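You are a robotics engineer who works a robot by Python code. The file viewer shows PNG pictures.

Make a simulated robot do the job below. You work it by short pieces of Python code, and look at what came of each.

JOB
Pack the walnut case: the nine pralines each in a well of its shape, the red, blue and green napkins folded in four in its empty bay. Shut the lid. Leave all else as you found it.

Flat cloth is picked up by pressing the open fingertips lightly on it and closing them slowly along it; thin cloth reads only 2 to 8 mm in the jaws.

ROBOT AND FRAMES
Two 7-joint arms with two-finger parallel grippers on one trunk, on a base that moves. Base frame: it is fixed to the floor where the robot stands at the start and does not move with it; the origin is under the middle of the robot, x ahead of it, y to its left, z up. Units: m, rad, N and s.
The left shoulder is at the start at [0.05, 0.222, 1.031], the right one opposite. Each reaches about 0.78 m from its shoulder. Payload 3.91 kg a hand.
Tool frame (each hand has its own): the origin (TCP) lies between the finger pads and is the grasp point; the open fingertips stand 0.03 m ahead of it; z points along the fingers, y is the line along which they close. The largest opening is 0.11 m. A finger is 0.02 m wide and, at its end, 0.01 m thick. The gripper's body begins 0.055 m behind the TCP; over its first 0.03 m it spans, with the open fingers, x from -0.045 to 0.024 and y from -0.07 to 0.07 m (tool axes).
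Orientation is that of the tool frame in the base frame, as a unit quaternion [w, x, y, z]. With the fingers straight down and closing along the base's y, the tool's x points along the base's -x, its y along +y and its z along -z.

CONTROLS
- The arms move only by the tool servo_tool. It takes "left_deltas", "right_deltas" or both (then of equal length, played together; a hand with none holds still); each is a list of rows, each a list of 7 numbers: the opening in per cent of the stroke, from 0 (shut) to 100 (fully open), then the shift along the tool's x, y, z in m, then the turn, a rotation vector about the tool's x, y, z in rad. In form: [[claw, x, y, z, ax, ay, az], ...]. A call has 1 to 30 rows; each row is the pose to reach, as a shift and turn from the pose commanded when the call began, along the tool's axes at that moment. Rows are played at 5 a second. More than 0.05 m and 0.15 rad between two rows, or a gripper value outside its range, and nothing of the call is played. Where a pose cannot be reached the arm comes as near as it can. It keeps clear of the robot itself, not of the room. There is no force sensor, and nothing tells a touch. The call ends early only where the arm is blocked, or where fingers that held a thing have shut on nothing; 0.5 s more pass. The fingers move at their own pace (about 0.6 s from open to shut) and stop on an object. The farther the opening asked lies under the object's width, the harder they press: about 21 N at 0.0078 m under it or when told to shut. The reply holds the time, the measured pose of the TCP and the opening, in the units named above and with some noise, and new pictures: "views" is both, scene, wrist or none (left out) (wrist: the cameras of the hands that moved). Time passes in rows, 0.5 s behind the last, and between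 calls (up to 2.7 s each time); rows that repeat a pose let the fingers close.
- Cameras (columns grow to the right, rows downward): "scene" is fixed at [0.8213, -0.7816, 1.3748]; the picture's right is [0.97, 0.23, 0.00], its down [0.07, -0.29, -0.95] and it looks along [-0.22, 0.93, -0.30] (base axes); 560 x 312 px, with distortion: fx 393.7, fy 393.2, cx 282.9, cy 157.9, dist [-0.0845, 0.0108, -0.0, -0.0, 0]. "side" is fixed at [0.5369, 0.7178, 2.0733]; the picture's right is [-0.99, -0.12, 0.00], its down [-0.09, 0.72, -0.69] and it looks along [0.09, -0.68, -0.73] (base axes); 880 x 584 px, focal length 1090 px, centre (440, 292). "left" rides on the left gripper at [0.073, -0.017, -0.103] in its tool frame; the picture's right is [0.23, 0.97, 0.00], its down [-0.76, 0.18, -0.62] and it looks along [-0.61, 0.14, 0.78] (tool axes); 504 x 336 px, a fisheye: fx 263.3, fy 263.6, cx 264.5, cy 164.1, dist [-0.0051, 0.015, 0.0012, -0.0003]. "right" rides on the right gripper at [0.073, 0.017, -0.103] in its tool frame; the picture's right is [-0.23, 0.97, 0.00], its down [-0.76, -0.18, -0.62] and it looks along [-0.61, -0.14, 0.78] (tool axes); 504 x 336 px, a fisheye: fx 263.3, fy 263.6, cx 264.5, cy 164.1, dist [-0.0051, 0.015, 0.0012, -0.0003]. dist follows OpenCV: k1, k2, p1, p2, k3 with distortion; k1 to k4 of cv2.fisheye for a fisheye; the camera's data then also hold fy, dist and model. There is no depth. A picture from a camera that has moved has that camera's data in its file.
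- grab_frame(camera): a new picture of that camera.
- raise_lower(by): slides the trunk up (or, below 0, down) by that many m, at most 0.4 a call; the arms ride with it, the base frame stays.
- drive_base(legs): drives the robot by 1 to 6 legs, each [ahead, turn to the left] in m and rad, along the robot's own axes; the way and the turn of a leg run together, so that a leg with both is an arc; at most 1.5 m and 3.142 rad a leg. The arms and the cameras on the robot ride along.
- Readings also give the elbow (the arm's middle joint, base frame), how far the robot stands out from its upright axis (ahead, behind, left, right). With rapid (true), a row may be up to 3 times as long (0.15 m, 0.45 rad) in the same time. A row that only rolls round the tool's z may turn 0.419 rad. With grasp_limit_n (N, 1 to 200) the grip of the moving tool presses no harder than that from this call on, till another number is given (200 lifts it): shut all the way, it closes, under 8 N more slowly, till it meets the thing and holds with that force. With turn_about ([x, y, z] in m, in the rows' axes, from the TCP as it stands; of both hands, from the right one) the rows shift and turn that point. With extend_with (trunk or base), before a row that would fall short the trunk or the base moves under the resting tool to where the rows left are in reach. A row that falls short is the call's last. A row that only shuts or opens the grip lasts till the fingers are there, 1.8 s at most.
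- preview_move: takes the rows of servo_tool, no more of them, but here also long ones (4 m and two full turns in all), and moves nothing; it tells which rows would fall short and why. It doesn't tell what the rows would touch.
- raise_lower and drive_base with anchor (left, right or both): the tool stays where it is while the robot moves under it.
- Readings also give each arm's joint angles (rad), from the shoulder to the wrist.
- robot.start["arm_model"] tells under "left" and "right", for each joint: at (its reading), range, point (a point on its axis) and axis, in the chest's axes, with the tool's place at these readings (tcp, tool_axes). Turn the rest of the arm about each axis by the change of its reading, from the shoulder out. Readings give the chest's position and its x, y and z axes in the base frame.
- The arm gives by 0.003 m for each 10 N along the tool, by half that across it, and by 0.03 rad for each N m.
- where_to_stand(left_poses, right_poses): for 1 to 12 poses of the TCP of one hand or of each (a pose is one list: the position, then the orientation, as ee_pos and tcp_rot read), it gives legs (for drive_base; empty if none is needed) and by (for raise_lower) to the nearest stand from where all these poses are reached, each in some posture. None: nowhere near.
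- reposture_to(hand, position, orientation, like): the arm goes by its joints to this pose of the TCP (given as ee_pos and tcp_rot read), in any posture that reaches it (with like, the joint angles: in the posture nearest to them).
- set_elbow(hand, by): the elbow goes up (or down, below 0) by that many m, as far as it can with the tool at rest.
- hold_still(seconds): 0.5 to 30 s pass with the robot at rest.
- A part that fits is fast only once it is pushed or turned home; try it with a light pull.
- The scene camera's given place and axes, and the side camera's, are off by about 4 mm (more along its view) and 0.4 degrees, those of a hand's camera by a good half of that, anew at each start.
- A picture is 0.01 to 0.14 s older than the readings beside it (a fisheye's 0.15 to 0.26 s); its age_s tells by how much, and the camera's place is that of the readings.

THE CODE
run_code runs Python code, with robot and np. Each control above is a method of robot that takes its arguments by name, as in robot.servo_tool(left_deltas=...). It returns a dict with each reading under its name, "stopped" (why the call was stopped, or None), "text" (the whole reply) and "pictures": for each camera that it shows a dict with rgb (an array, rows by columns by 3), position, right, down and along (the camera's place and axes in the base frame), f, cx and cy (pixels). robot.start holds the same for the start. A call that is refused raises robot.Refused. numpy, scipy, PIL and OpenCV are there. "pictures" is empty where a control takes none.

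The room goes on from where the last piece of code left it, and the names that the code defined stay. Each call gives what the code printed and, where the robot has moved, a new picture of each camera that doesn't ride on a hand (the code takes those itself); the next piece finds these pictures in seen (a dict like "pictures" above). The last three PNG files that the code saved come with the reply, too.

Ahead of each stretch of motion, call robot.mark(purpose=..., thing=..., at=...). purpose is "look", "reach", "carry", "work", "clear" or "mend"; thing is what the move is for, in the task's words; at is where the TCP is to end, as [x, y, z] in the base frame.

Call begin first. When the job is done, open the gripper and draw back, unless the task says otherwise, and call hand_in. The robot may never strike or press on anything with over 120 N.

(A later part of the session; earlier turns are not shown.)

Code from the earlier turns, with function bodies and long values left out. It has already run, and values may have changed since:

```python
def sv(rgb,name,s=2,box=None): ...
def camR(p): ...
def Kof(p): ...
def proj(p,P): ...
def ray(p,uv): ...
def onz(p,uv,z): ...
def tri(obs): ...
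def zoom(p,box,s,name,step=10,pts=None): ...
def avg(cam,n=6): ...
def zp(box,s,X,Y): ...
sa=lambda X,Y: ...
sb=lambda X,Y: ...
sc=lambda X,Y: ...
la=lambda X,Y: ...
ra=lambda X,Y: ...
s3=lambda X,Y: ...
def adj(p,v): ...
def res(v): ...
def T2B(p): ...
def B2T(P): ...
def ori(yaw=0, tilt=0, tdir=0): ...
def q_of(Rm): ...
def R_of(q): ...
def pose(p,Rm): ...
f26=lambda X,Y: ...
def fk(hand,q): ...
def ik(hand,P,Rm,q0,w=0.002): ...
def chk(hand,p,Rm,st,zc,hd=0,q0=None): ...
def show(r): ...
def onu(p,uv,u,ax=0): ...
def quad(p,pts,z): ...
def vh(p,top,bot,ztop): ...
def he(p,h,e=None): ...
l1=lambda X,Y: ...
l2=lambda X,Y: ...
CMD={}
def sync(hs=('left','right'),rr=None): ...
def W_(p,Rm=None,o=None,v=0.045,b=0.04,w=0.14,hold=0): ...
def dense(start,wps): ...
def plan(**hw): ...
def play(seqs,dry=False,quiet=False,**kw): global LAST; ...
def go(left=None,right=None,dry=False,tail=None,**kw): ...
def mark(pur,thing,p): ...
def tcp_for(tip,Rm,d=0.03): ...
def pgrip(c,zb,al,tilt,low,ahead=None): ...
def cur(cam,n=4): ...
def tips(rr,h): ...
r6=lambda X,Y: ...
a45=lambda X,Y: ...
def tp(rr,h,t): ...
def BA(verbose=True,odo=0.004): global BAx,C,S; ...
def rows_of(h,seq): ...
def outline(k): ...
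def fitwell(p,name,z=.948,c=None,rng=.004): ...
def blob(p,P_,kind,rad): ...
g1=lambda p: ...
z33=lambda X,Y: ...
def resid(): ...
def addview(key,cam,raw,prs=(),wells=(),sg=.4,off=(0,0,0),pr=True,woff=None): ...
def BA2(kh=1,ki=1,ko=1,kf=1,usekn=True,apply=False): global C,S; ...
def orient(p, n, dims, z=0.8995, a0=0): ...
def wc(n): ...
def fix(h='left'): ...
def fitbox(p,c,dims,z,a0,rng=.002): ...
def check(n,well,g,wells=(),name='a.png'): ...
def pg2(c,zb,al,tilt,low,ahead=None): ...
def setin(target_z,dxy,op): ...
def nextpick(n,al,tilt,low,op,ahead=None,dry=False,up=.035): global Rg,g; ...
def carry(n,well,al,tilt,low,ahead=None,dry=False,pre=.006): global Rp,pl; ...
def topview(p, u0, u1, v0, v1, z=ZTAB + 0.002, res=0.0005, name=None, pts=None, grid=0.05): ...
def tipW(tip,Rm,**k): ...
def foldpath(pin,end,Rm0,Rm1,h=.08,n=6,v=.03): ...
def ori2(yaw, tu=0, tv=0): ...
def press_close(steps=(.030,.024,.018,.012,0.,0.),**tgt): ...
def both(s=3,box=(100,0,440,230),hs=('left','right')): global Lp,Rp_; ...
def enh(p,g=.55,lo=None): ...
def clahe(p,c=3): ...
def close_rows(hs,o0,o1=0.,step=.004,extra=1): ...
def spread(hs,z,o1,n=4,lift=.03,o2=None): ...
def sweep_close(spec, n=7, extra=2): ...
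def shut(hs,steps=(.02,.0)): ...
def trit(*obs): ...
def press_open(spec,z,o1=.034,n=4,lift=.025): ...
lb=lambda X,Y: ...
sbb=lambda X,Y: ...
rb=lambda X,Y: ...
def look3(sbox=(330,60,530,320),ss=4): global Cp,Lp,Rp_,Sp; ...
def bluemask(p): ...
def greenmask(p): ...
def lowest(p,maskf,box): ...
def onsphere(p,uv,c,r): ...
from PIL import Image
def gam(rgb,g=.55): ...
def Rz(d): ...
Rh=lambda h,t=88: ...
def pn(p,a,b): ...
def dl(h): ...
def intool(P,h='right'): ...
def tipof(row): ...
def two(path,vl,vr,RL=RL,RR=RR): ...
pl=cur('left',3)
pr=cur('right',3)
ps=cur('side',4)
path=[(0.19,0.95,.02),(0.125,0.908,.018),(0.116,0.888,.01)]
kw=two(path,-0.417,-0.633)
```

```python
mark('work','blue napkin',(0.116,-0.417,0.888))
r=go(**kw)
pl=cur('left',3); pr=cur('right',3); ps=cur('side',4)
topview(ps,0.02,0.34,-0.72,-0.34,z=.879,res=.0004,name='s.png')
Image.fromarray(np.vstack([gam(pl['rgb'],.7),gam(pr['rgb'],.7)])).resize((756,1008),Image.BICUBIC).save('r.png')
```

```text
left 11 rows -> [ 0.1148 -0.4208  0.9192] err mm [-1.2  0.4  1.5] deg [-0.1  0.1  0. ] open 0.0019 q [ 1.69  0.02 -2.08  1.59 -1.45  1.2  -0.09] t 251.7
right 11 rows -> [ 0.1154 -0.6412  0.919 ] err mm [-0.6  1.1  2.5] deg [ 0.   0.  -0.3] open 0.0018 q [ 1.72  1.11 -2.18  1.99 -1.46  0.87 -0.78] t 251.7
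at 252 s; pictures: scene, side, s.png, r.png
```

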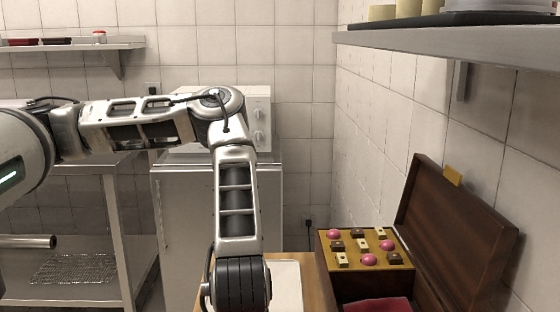

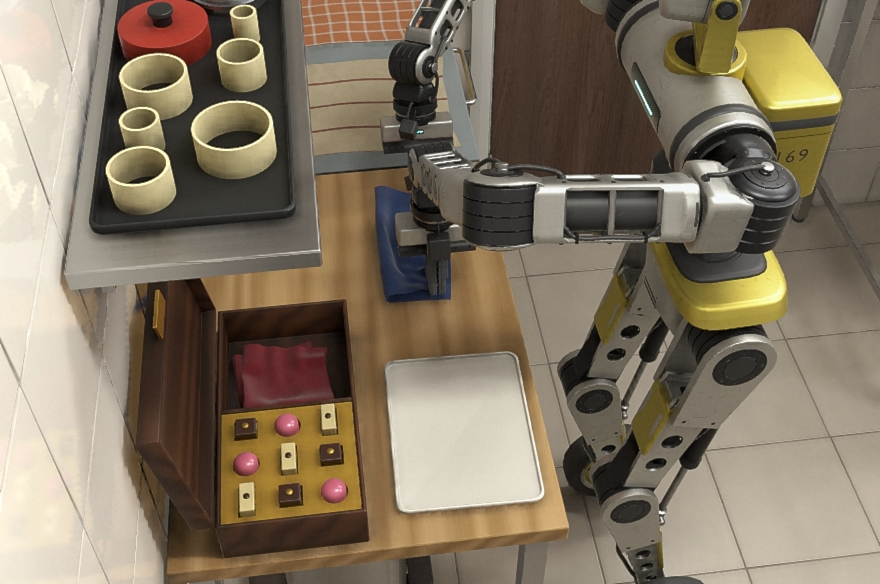

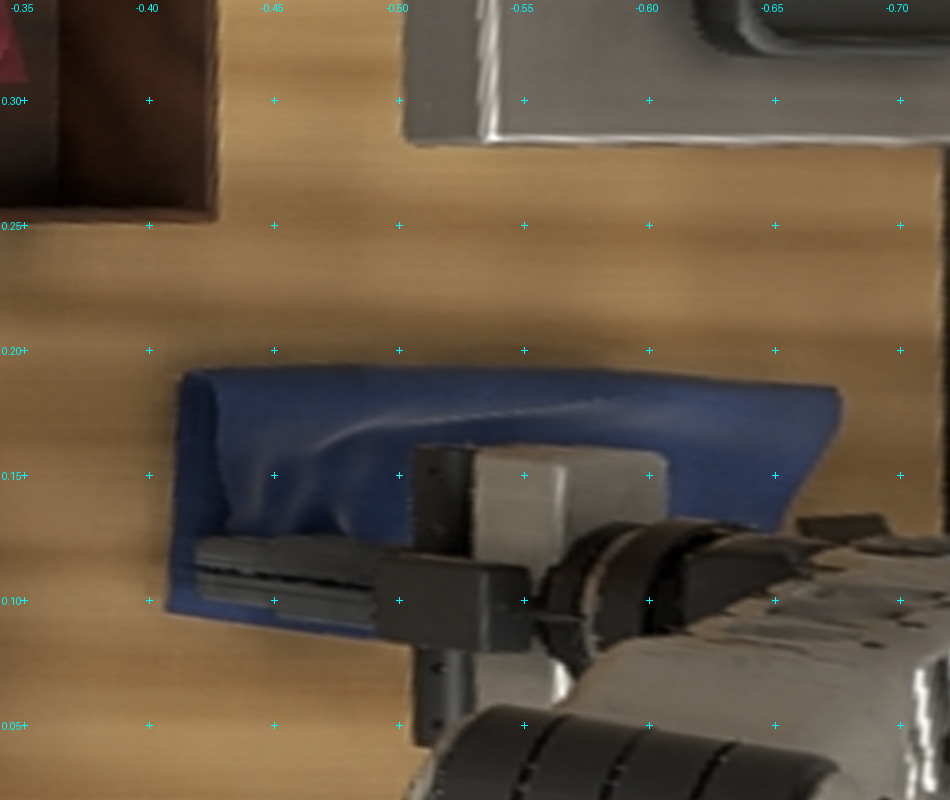

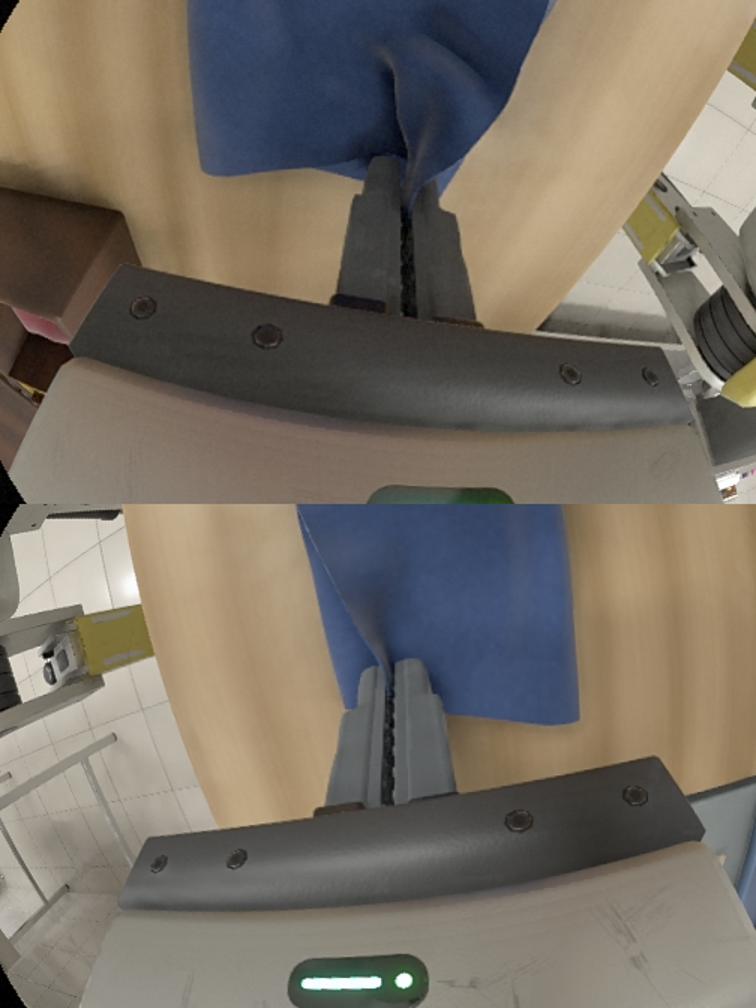

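```python
pl=cur('left',8); pr=cur('right',8)
zoom(gam(pl['rgb'],.5),(180,0,390,160),5,'l.png')
zoom(gam(pr['rgb'],.5),(170,0,330,160),5,'r.png')
zoom(gam(ps['rgb'],.5),(365,180,470,310),7,'s.png')
```

```text
at 252 s; pictures: l.png, r.png, s.png
```

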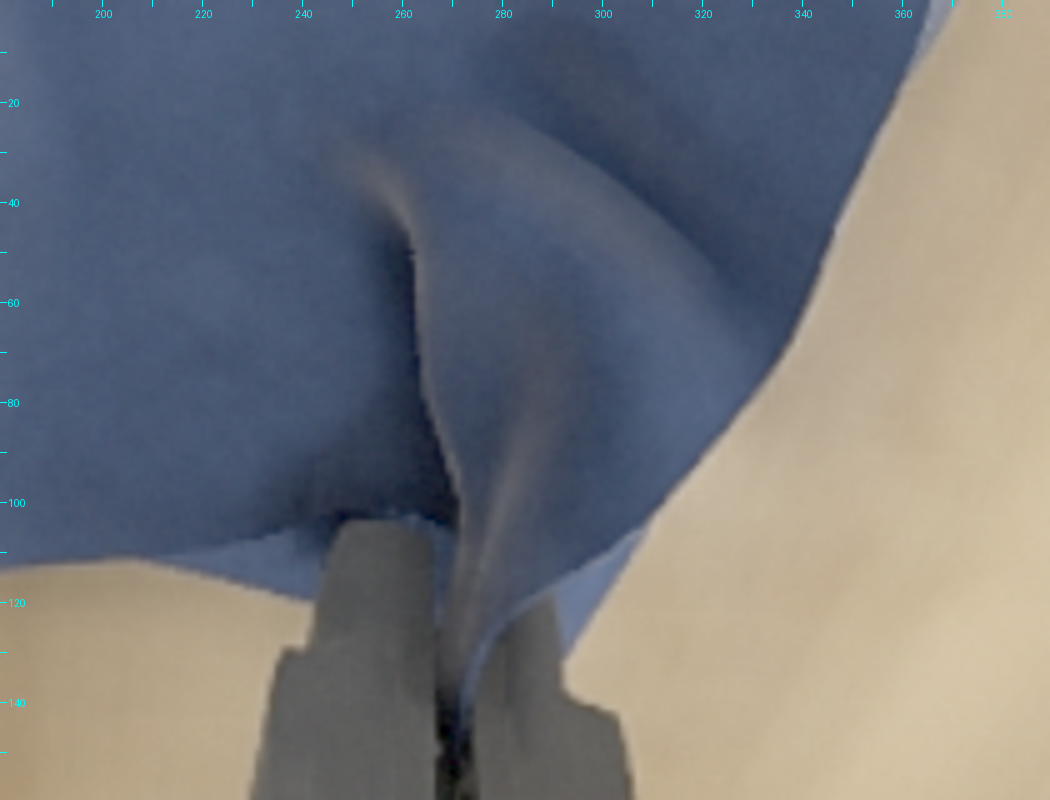

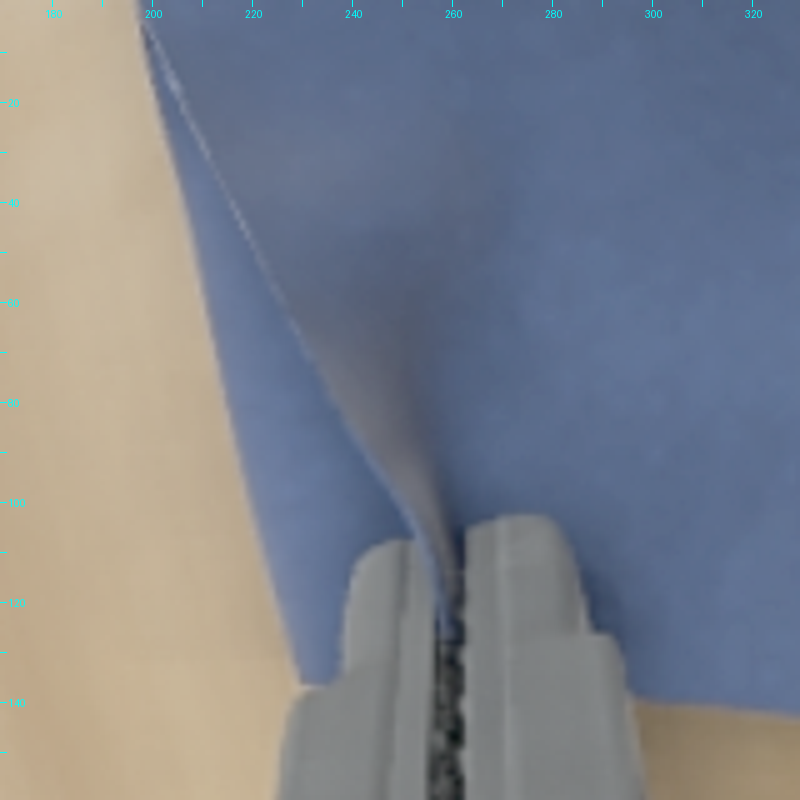

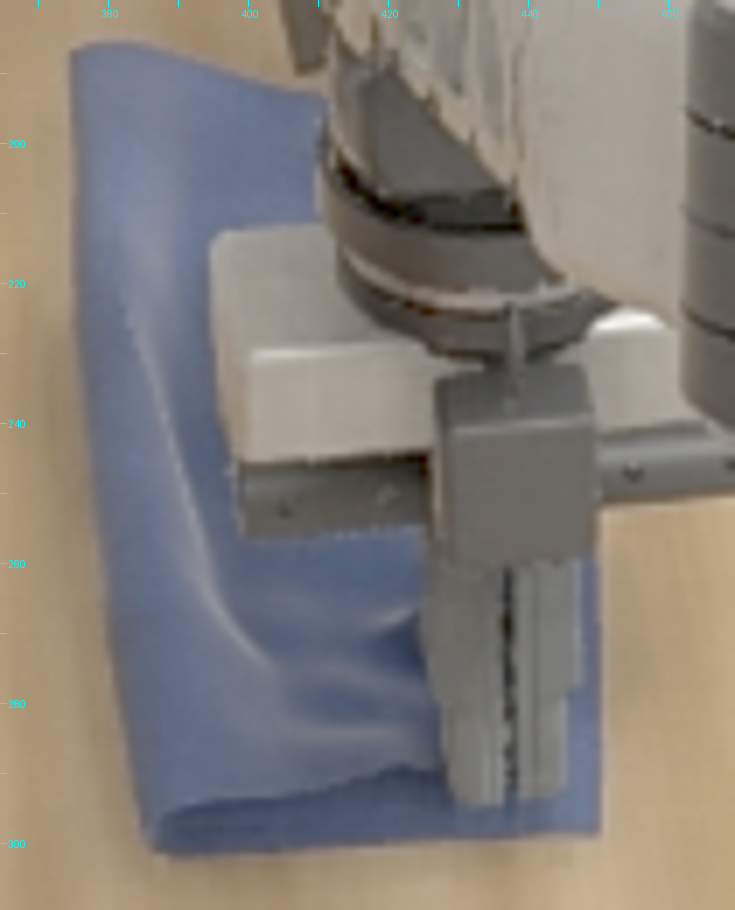

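```python
mark('clear','blue napkin',(0.13,-0.45,0.97))
sq={}
for h,dv in (('left',.002),('right',0.)):
    p0,Rm,_=CMD[h]
    sq[h]=[(p0+np.array([-.013,dv,-.001])*k,Rm,.036*k) for k in (.33,.67,1,1)]+[(p0+[-.013,dv,z],Rm,.036) for z in (.008,.024)]
wl=[tipW((0.11,-0.43,0.95),ori2(105,0,5),o=.045,v=.03),tipW((0.13,-0.47,0.975),ori2(150,0,0),o=.06,v=.03)]
wr=[tipW((0.11,-0.645,0.96),ori2(-90,0,15),o=.04,v=.03),tipW((0.22,-0.675,1.02),ori2(-90,14,8),o=.04,v=.035)]
keep=dict(CMD)
for h in sq: CMD[h]=sq[h][-1]
s2=plan(left=wl,right=wr)
CMD.update(keep)
for h in sq: sq[h]+=s2[h]
r=play(sq,dry=True)
r=play(sq)
pl=cur('left',4); pr=cur('right',4); ps=cur('side',4)
topview(ps,0.02,0.34,-0.72,-0.34,z=.879,res=.0004,name='s.png')
Image.fromarray(np.vstack([gam(pl['rgb'],.7),gam(pr['rgb'],.7)])).resize((756,1008),Image.BICUBIC).save('r.png')
```

```text
15 rows; every row is in reach
left 15 rows -> [ 0.1298 -0.4704  1.0059] err mm [-0.2 -0.4  0.9] deg [-0.  -0.1 -0.2] open 0.0588 q [ 1.85 -0.01 -1.97  1.53 -1.26  1.2   0.87] t 255.1
right 15 rows -> [ 0.2121 -0.6788  1.0498] err mm [-0.7  0.4  1. ] deg [-0.1  0.2  0.1] open 0.0399 q [ 1.96  1.07 -2.02  1.85 -1.49  1.15 -0.81] t 255.1
at 255 s; pictures: scene, side, s.png, r.png
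```

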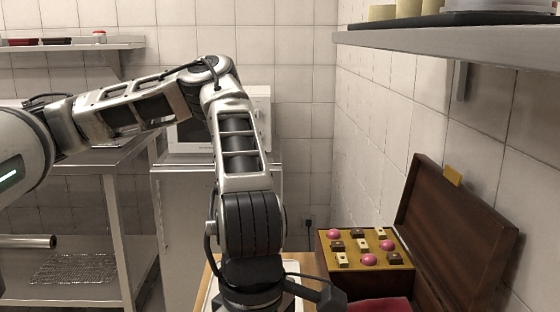

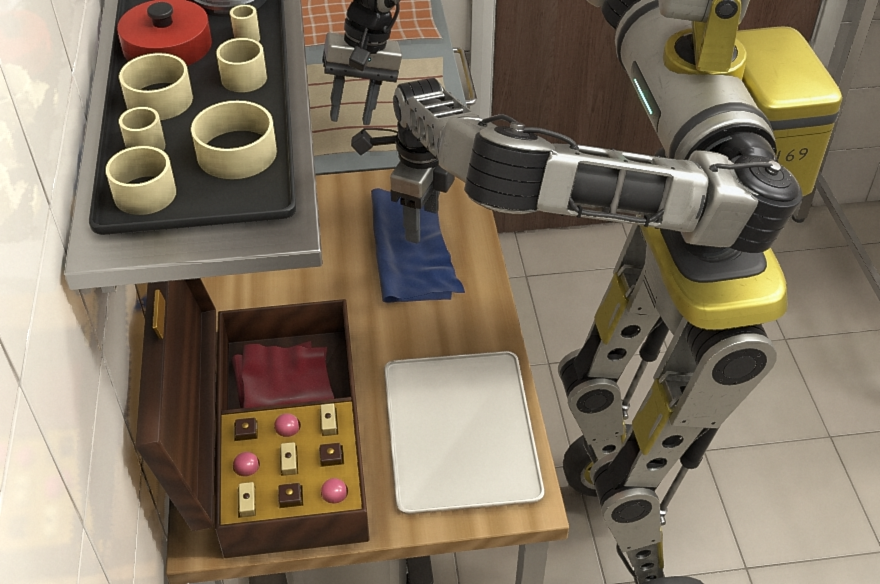

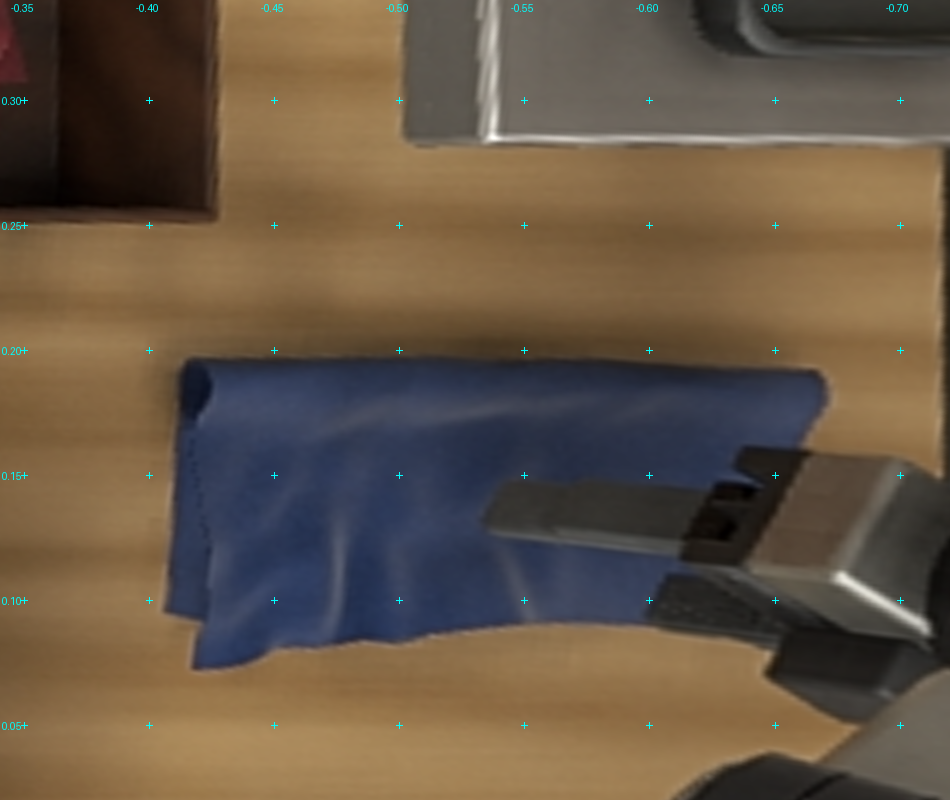

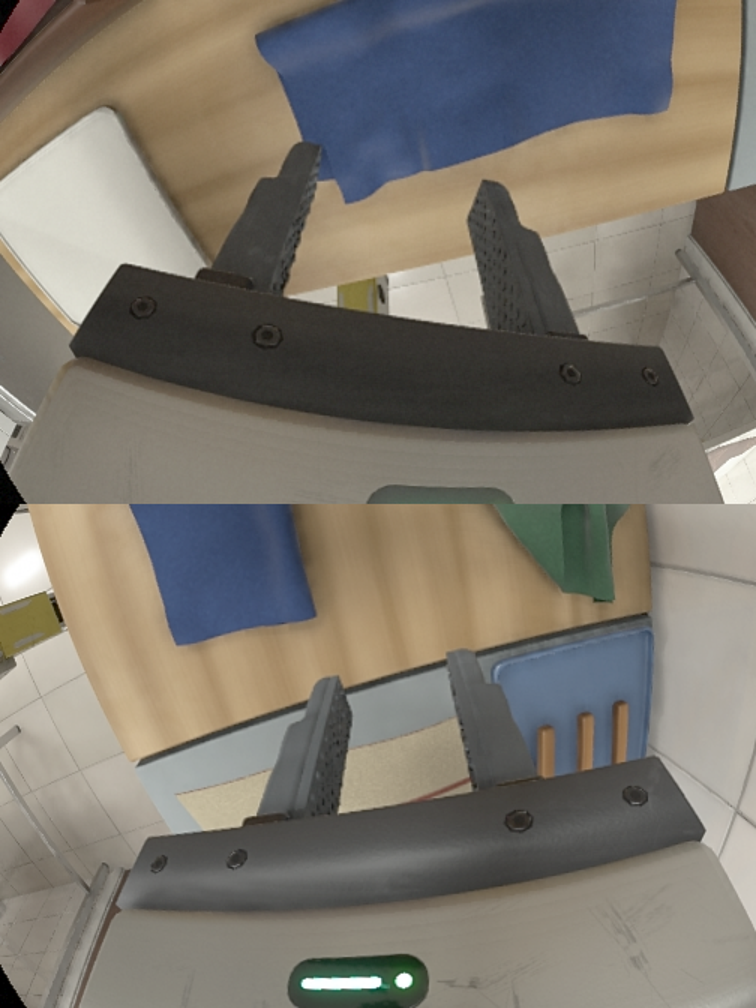

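```python
pl=cur('left',8); pr=cur('right',8)
pl['rgb']=gam(pl['rgb'],.55); pr['rgb']=gam(pr['rgb'],.55)
topview(pl,0.04,0.24,-0.70,-0.37,z=.881,res=.00033,name='l.png',grid=.02)
topview(pr,0.04,0.24,-0.70,-0.47,z=.881,res=.00033,name='r.png',grid=.02)
ps=cur('side',6)
zoom(gam(ps['rgb'],.5),(365,180,475,310),7,'s.png')
```

```text
at 255 s; pictures: l.png, r.png, s.png
```

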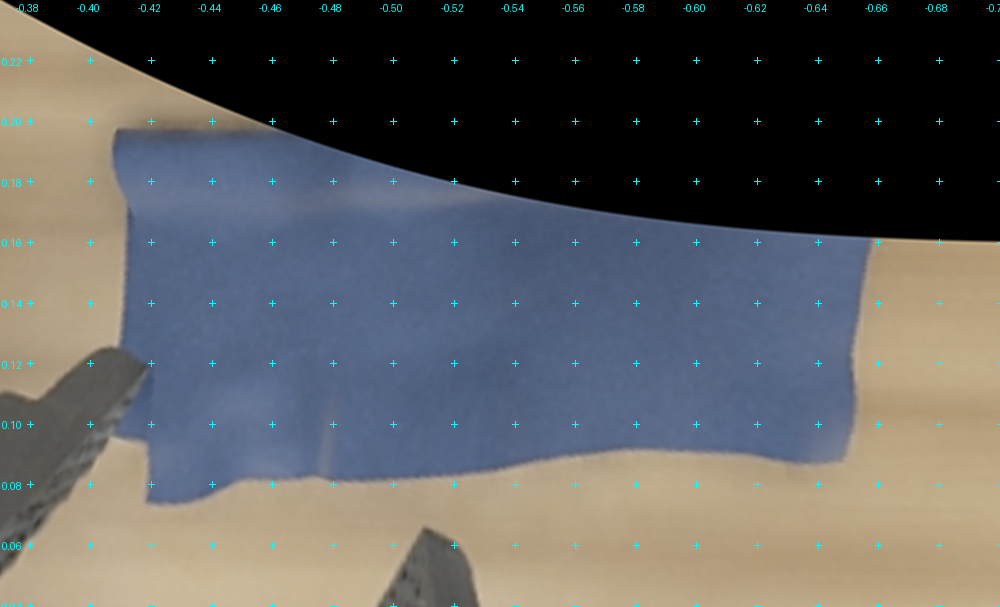

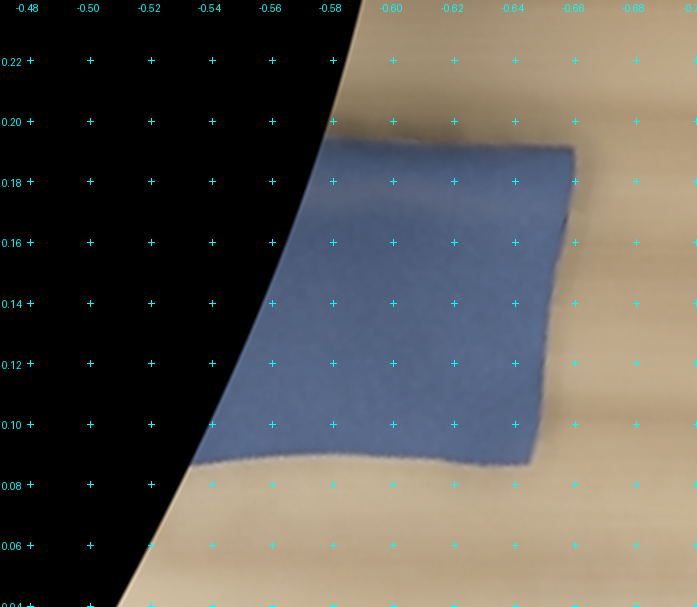

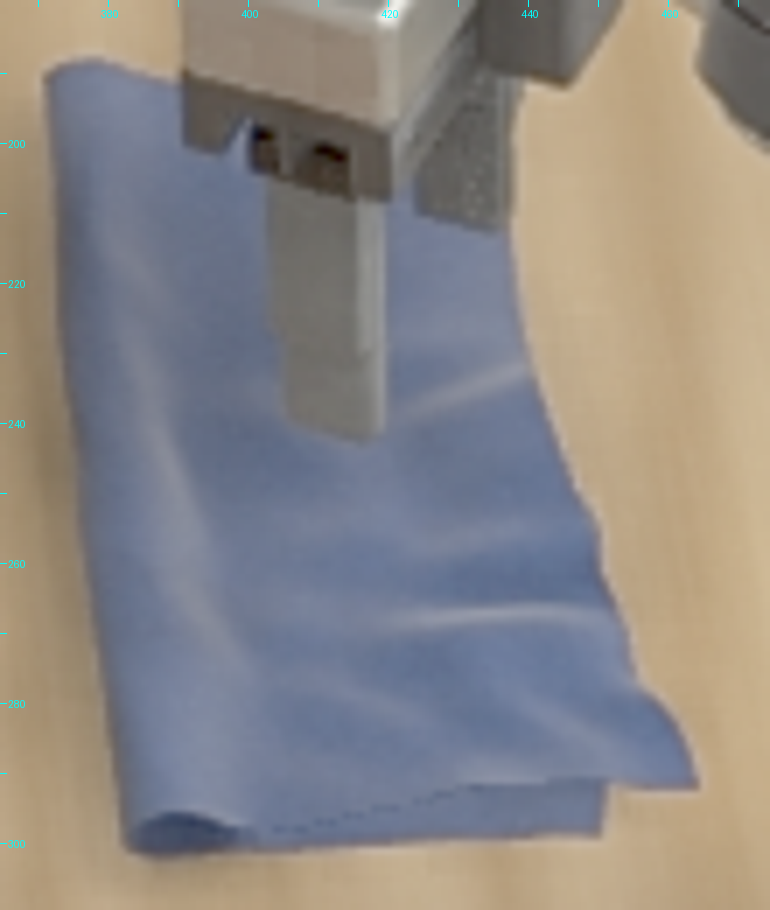

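```python
q=dict(ps); q['rgb']=gam(ps['rgb'],.6)
topview(q,0.23,0.46,-0.40,-0.15,z=.897,res=.0003,name='s.png',grid=.02)
RP=ori2(177,2,0)
wl=[tipW((0.143,-0.531,0.93),RP,o=.062,v=.035,b=.025),tipW((0.145,-0.532,0.888),RP,o=.062,v=.02),tipW((0.145,-0.532,0.8795),RP,o=.062,v=.005)]
r=go(left=wl,dry=True)
```

```text
9 rows; every row is in reach
at 255 s; pictures: scene, side, s.png
```

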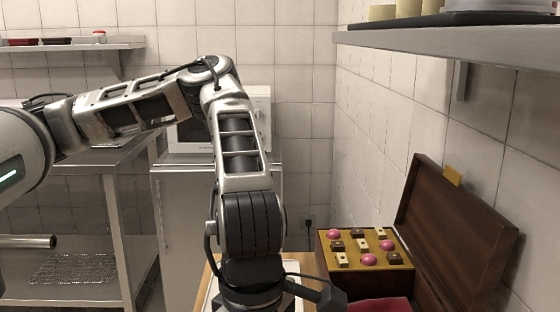

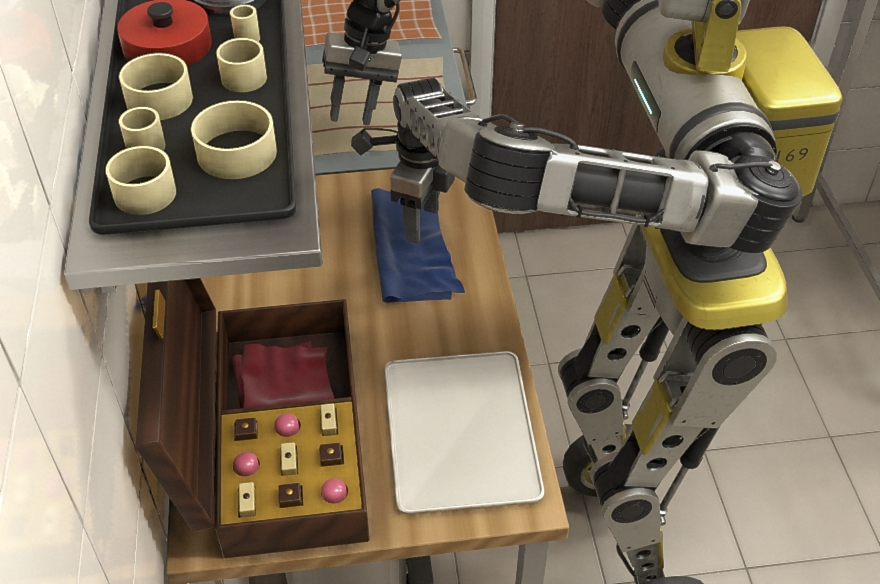

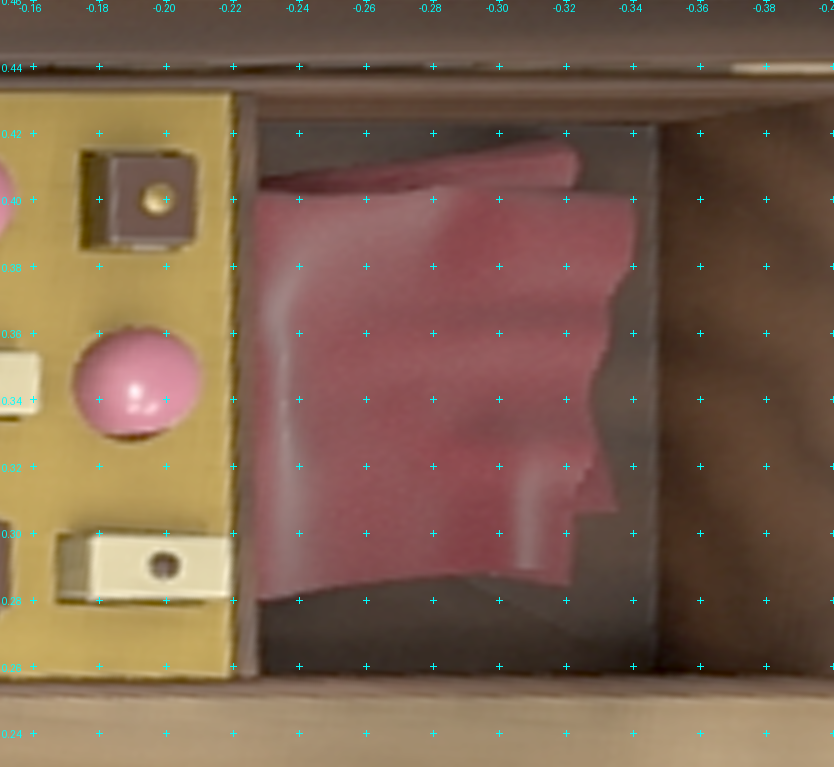

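```python
mark('reach','blue napkin',(0.145,-0.532,0.8795))
r=go(left=wl)
mark('work','blue napkin',(0.145,-0.532,0.8795))
r=shut(('left',),(.045,.028,.012,0.))
print(r['left_opening'])
if r['left_opening']>0.006:
    mark('carry','blue napkin',(0.19,-0.51,1.035))
    r=go(left=[tipW((0.145,-0.532,0.96),RP,v=.025),tipW((0.15,-0.53,1.01),RP,v=.025),tipW((0.18,-0.515,1.035),ori2(179,3,0),v=.02)])
pl=cur('left',3); pr=cur('right',3); ps=cur('side',4)
Image.fromarray(np.vstack([gam(pl['rgb'],.7),gam(pr['rgb'],.7)])).resize((756,1008),Image.BICUBIC).save('r.png')
zoom(gam(ps['rgb'],.5),(320,140,460,290),6,'s.png')
```

```text
left 9 rows -> [ 0.1434 -0.5319  0.9118] err mm [-0.6  0.1  2.3] deg [-0.1 -0.1  0.1] open 0.0618 q [ 1.6  -0.26 -2.06  1.18 -1.37  1.12  1.31] t 257.3
left 4 rows -> [ 0.1438 -0.5325  0.9117] err mm [-0.2 -0.5  2.2] deg [-0.2  0.3  0.2] open 0.0029 q [ 1.6  -0.26 -2.06  1.17 -1.37  1.12  1.3 ] t 264.0
0.0029
at 264 s; pictures: scene, side, r.png, s.png
```

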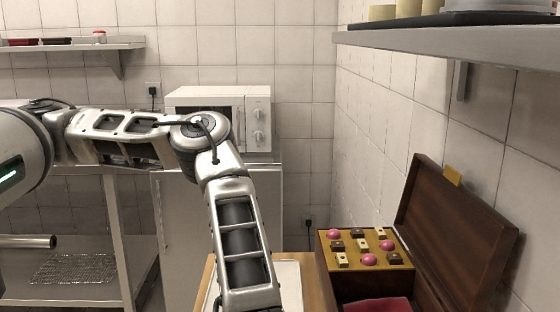

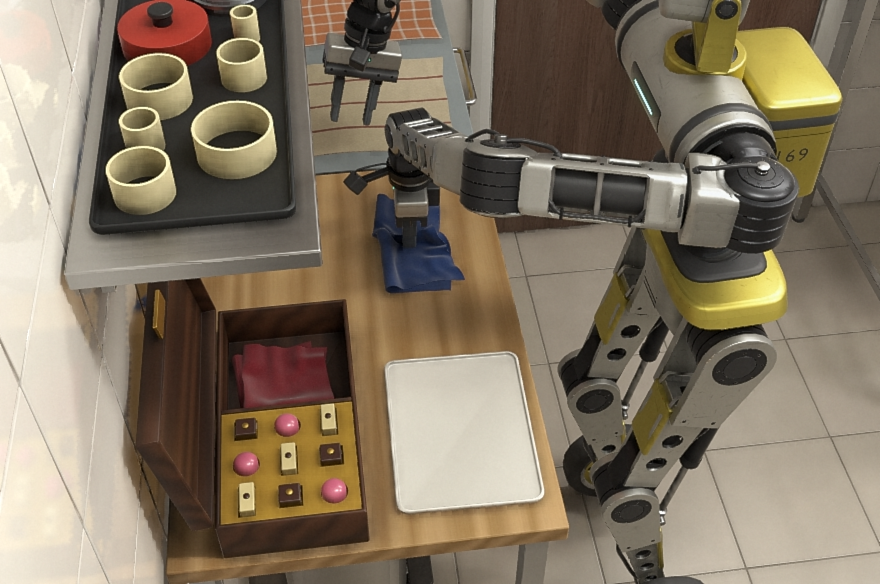

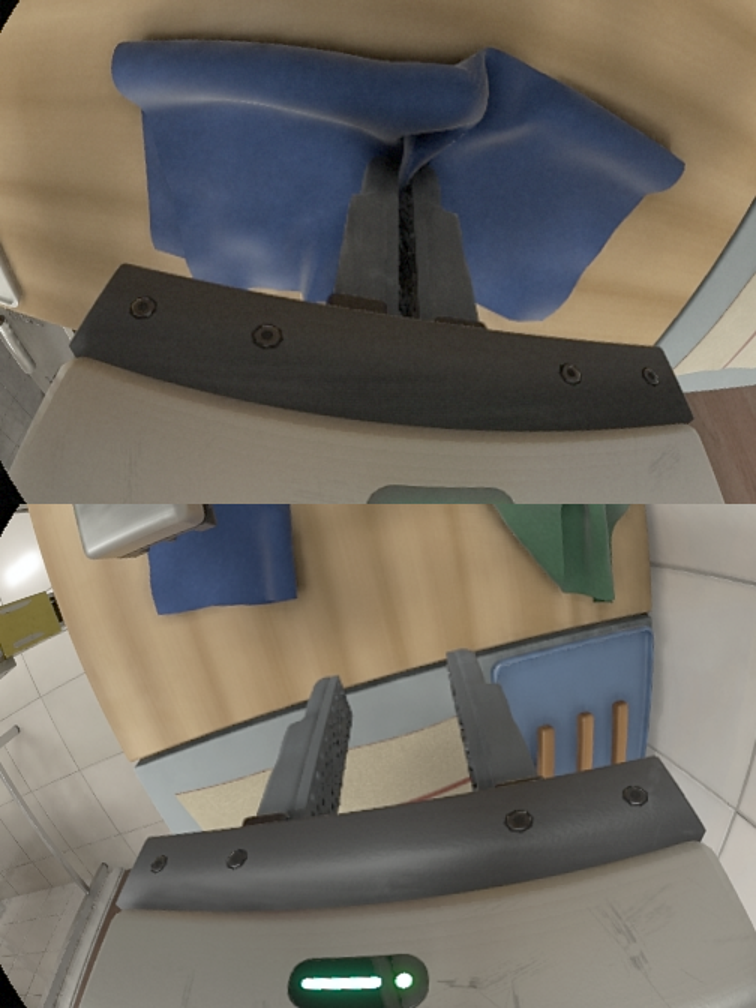

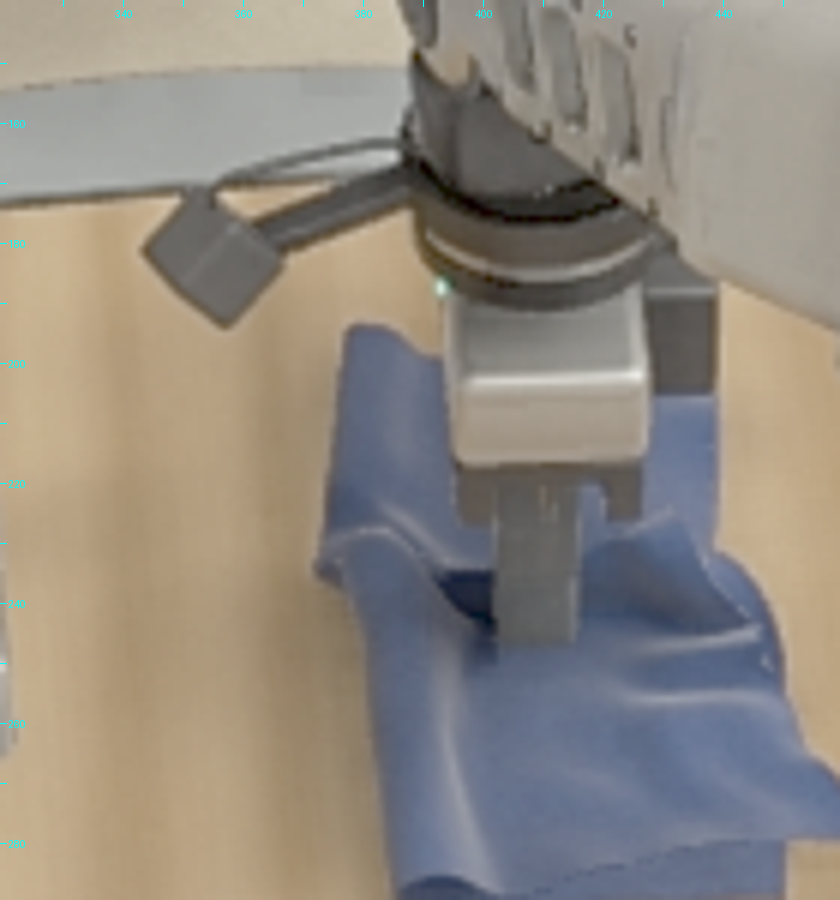

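```python
pl=cur('left',8); ps=cur('side',8)
zoom(gam(pl['rgb'],.5),(190,10,400,200),5,'l.png')
zoom(gam(ps['rgb'],.5),(365,185,475,300),8,'s.png')
q=dict(pl); q['rgb']=gam(pl['rgb'],.55)
topview(q,0.04,0.24,-0.70,-0.37,z=.881,res=.00033,name='r.png',grid=.02)
```

```text
at 264 s; pictures: l.png, s.png, r.png
```

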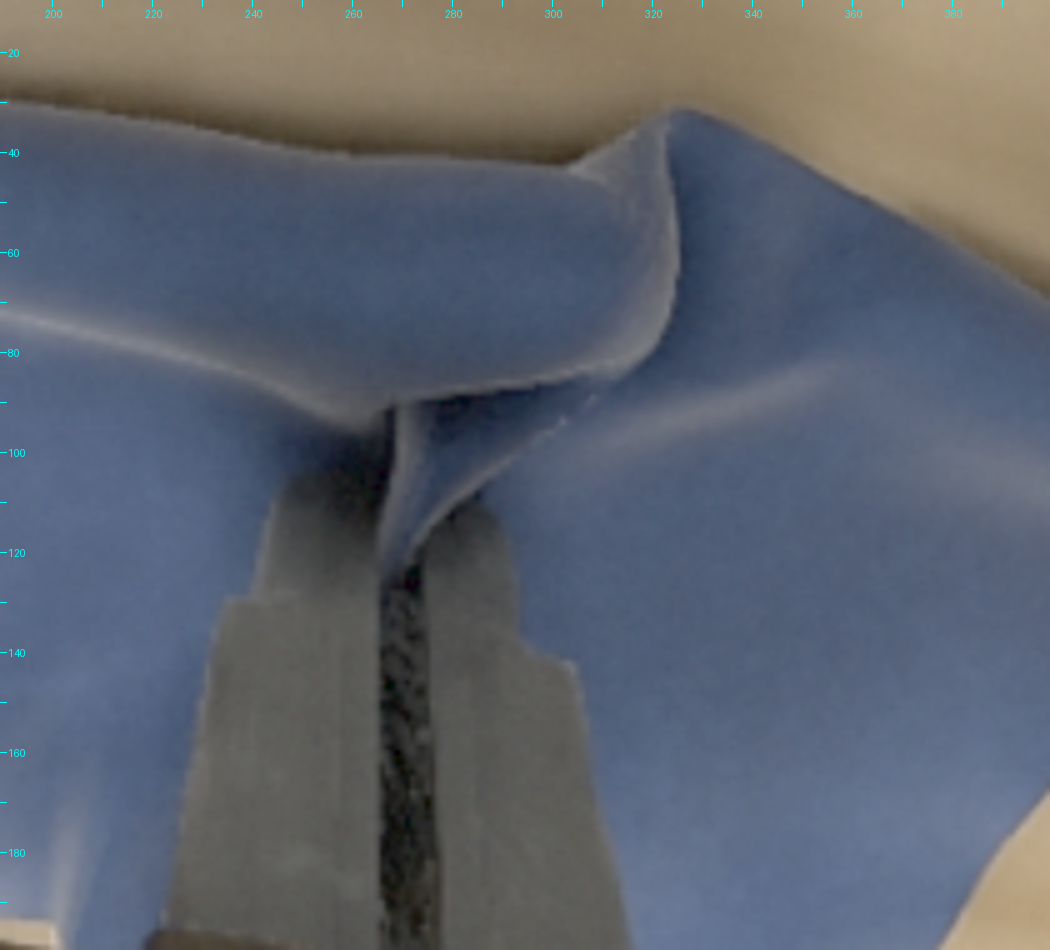

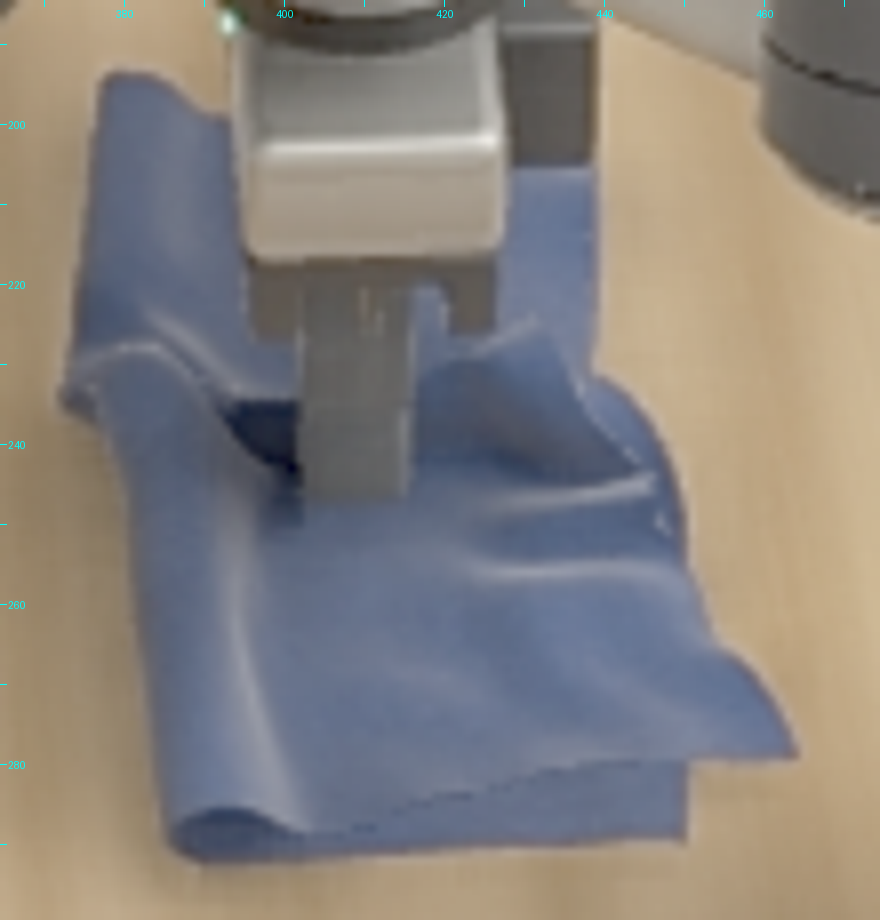

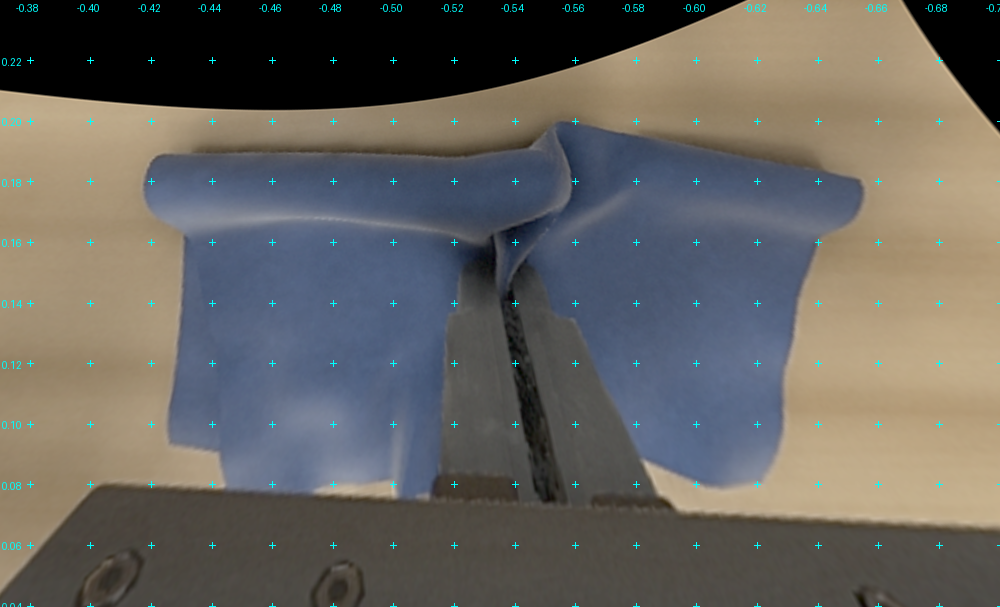

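```python
mark('mend','blue napkin',(0.145,-0.536,0.895))
p0,Rm,_=CMD['left']
r=play({'left':[(p0+[0,-.001,.007],Rm,0.),(p0+[0,-.003,.015],Rm,0.),(p0+[0,-.004,.017],Rm,.03),(p0+[0,-.004,.017],Rm,.058)]})
pl=cur('left',4); pl=cur('left',6); ps=cur('side',8)
zoom(gam(pl['rgb'],.5),(150,10,400,200),4,'l.png')
zoom(gam(ps['rgb'],.5),(365,185,475,300),8,'s.png')
```

```text
left 4 rows -> [ 0.1433 -0.5362  0.9283] err mm [-0.6 -0.2  1.8] deg [-0.   0.3  0.1] open 0.0581 q [ 1.63 -0.26 -2.03  1.18 -1.35  1.15  1.31] t 265.1
at 265 s; pictures: scene, side, l.png, s.png
```

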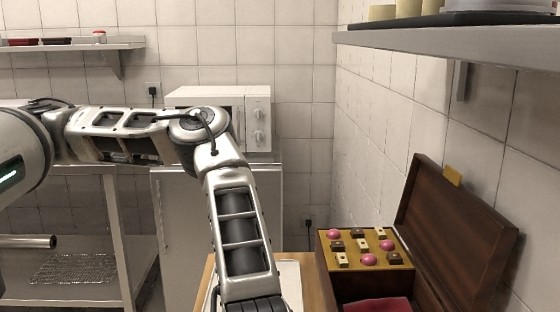

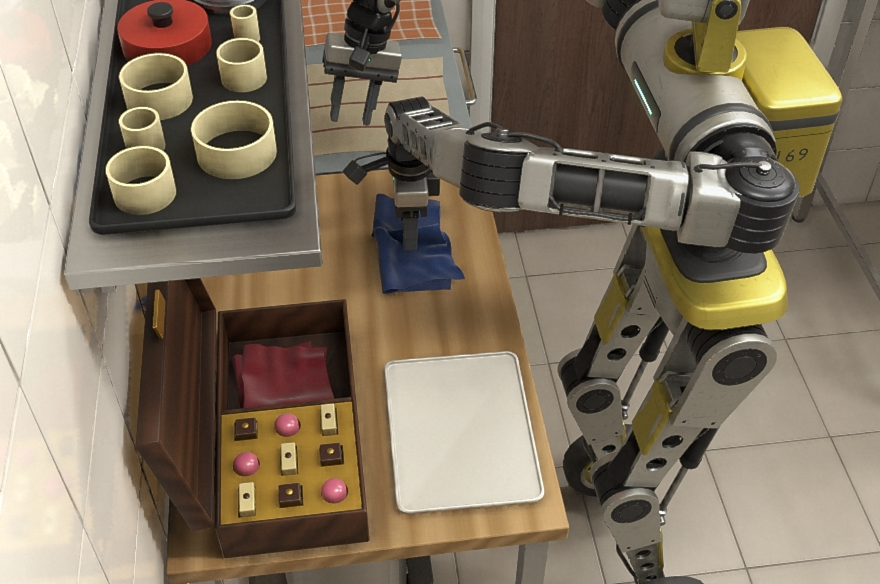

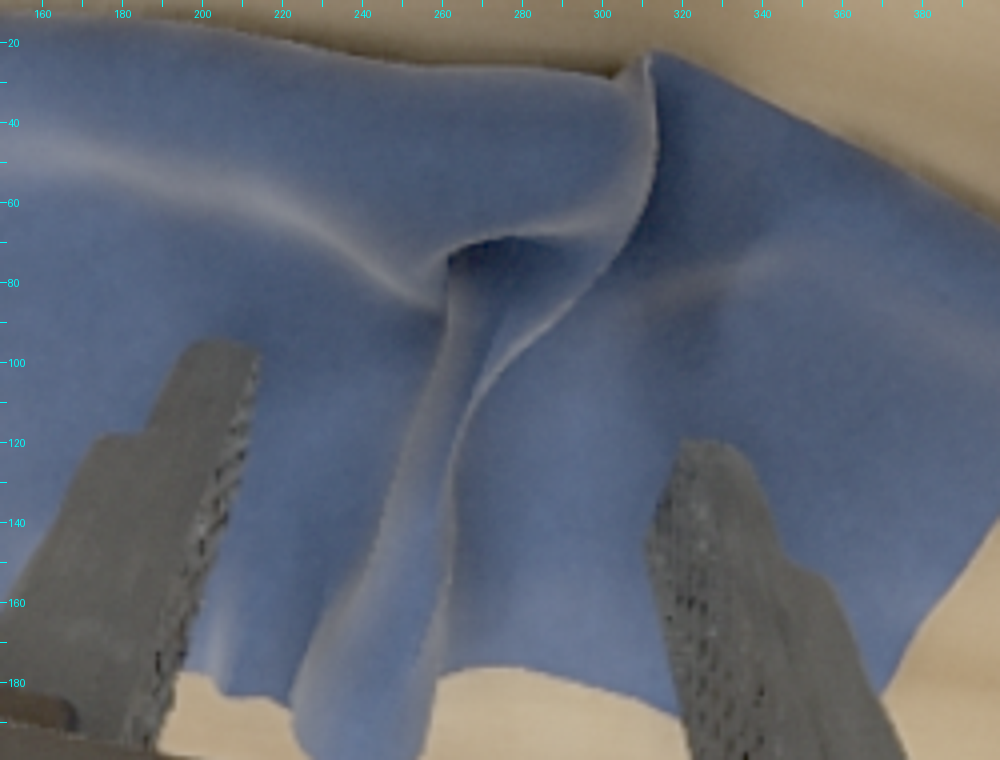

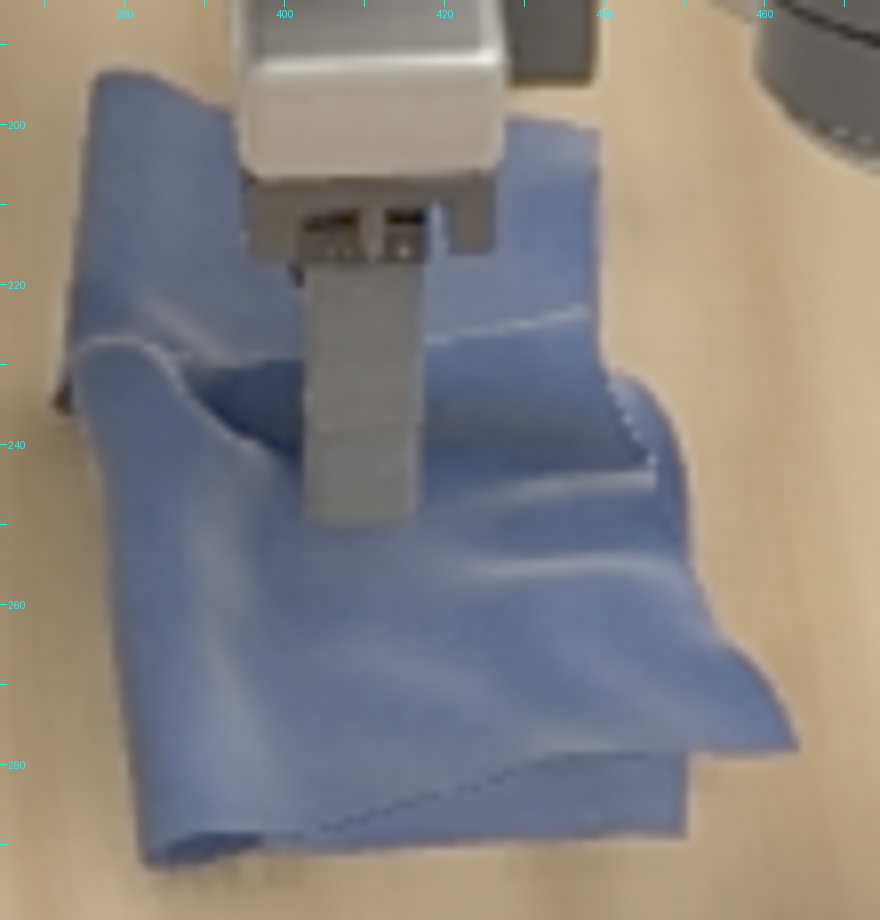

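```python
for v in (-.52,-.535,-.55):
    print(v,onu(ps,np.array([[438,223],[443,232],[448,237],[446,244.5],[450,245]],float),v,1).round(3).tolist())
print(onu(ps,np.array([[438,223],[443,232],[448,237],[446,244.5],[450,245],[450,289],[439,200],[440,231]],float),.88,2).round(3).tolist())
zoom(clahe(ps),(420,205,465,265),16,'s.png')
q=dict(pl); q['rgb']=gam(pl['rgb'],.55)
topview(q,0.04,0.24,-0.70,-0.37,z=.881,res=.00033,name='r.png',grid=.02)
```

```text
-0.52 [[0.099, -0.52, 0.929], [0.091, -0.52, 0.909], [0.083, -0.52, 0.898], [0.086, -0.52, 0.882], [0.08, -0.52, 0.88]]
-0.535 [[0.097, -0.535, 0.915], [0.089, -0.535, 0.895], [0.081, -0.535, 0.883], [0.084, -0.535, 0.867], [0.078, -0.535, 0.865]]
-0.55 [[0.095, -0.55, 0.901], [0.087, -0.55, 0.881], [0.079, -0.55, 0.869], [0.082, -0.55, 0.852], [0.076, -0.55, 0.85]]
[[0.092, -0.572, 0.88], [0.087, -0.551, 0.88], [0.081, -0.538, 0.88], [0.086, -0.522, 0.88], [0.08, -0.52, 0.88], [0.093, -0.425, 0.88], [0.083, -0.627, 0.88], [0.091, -0.553, 0.88]]
at 265 s; pictures: s.png, r.png
```

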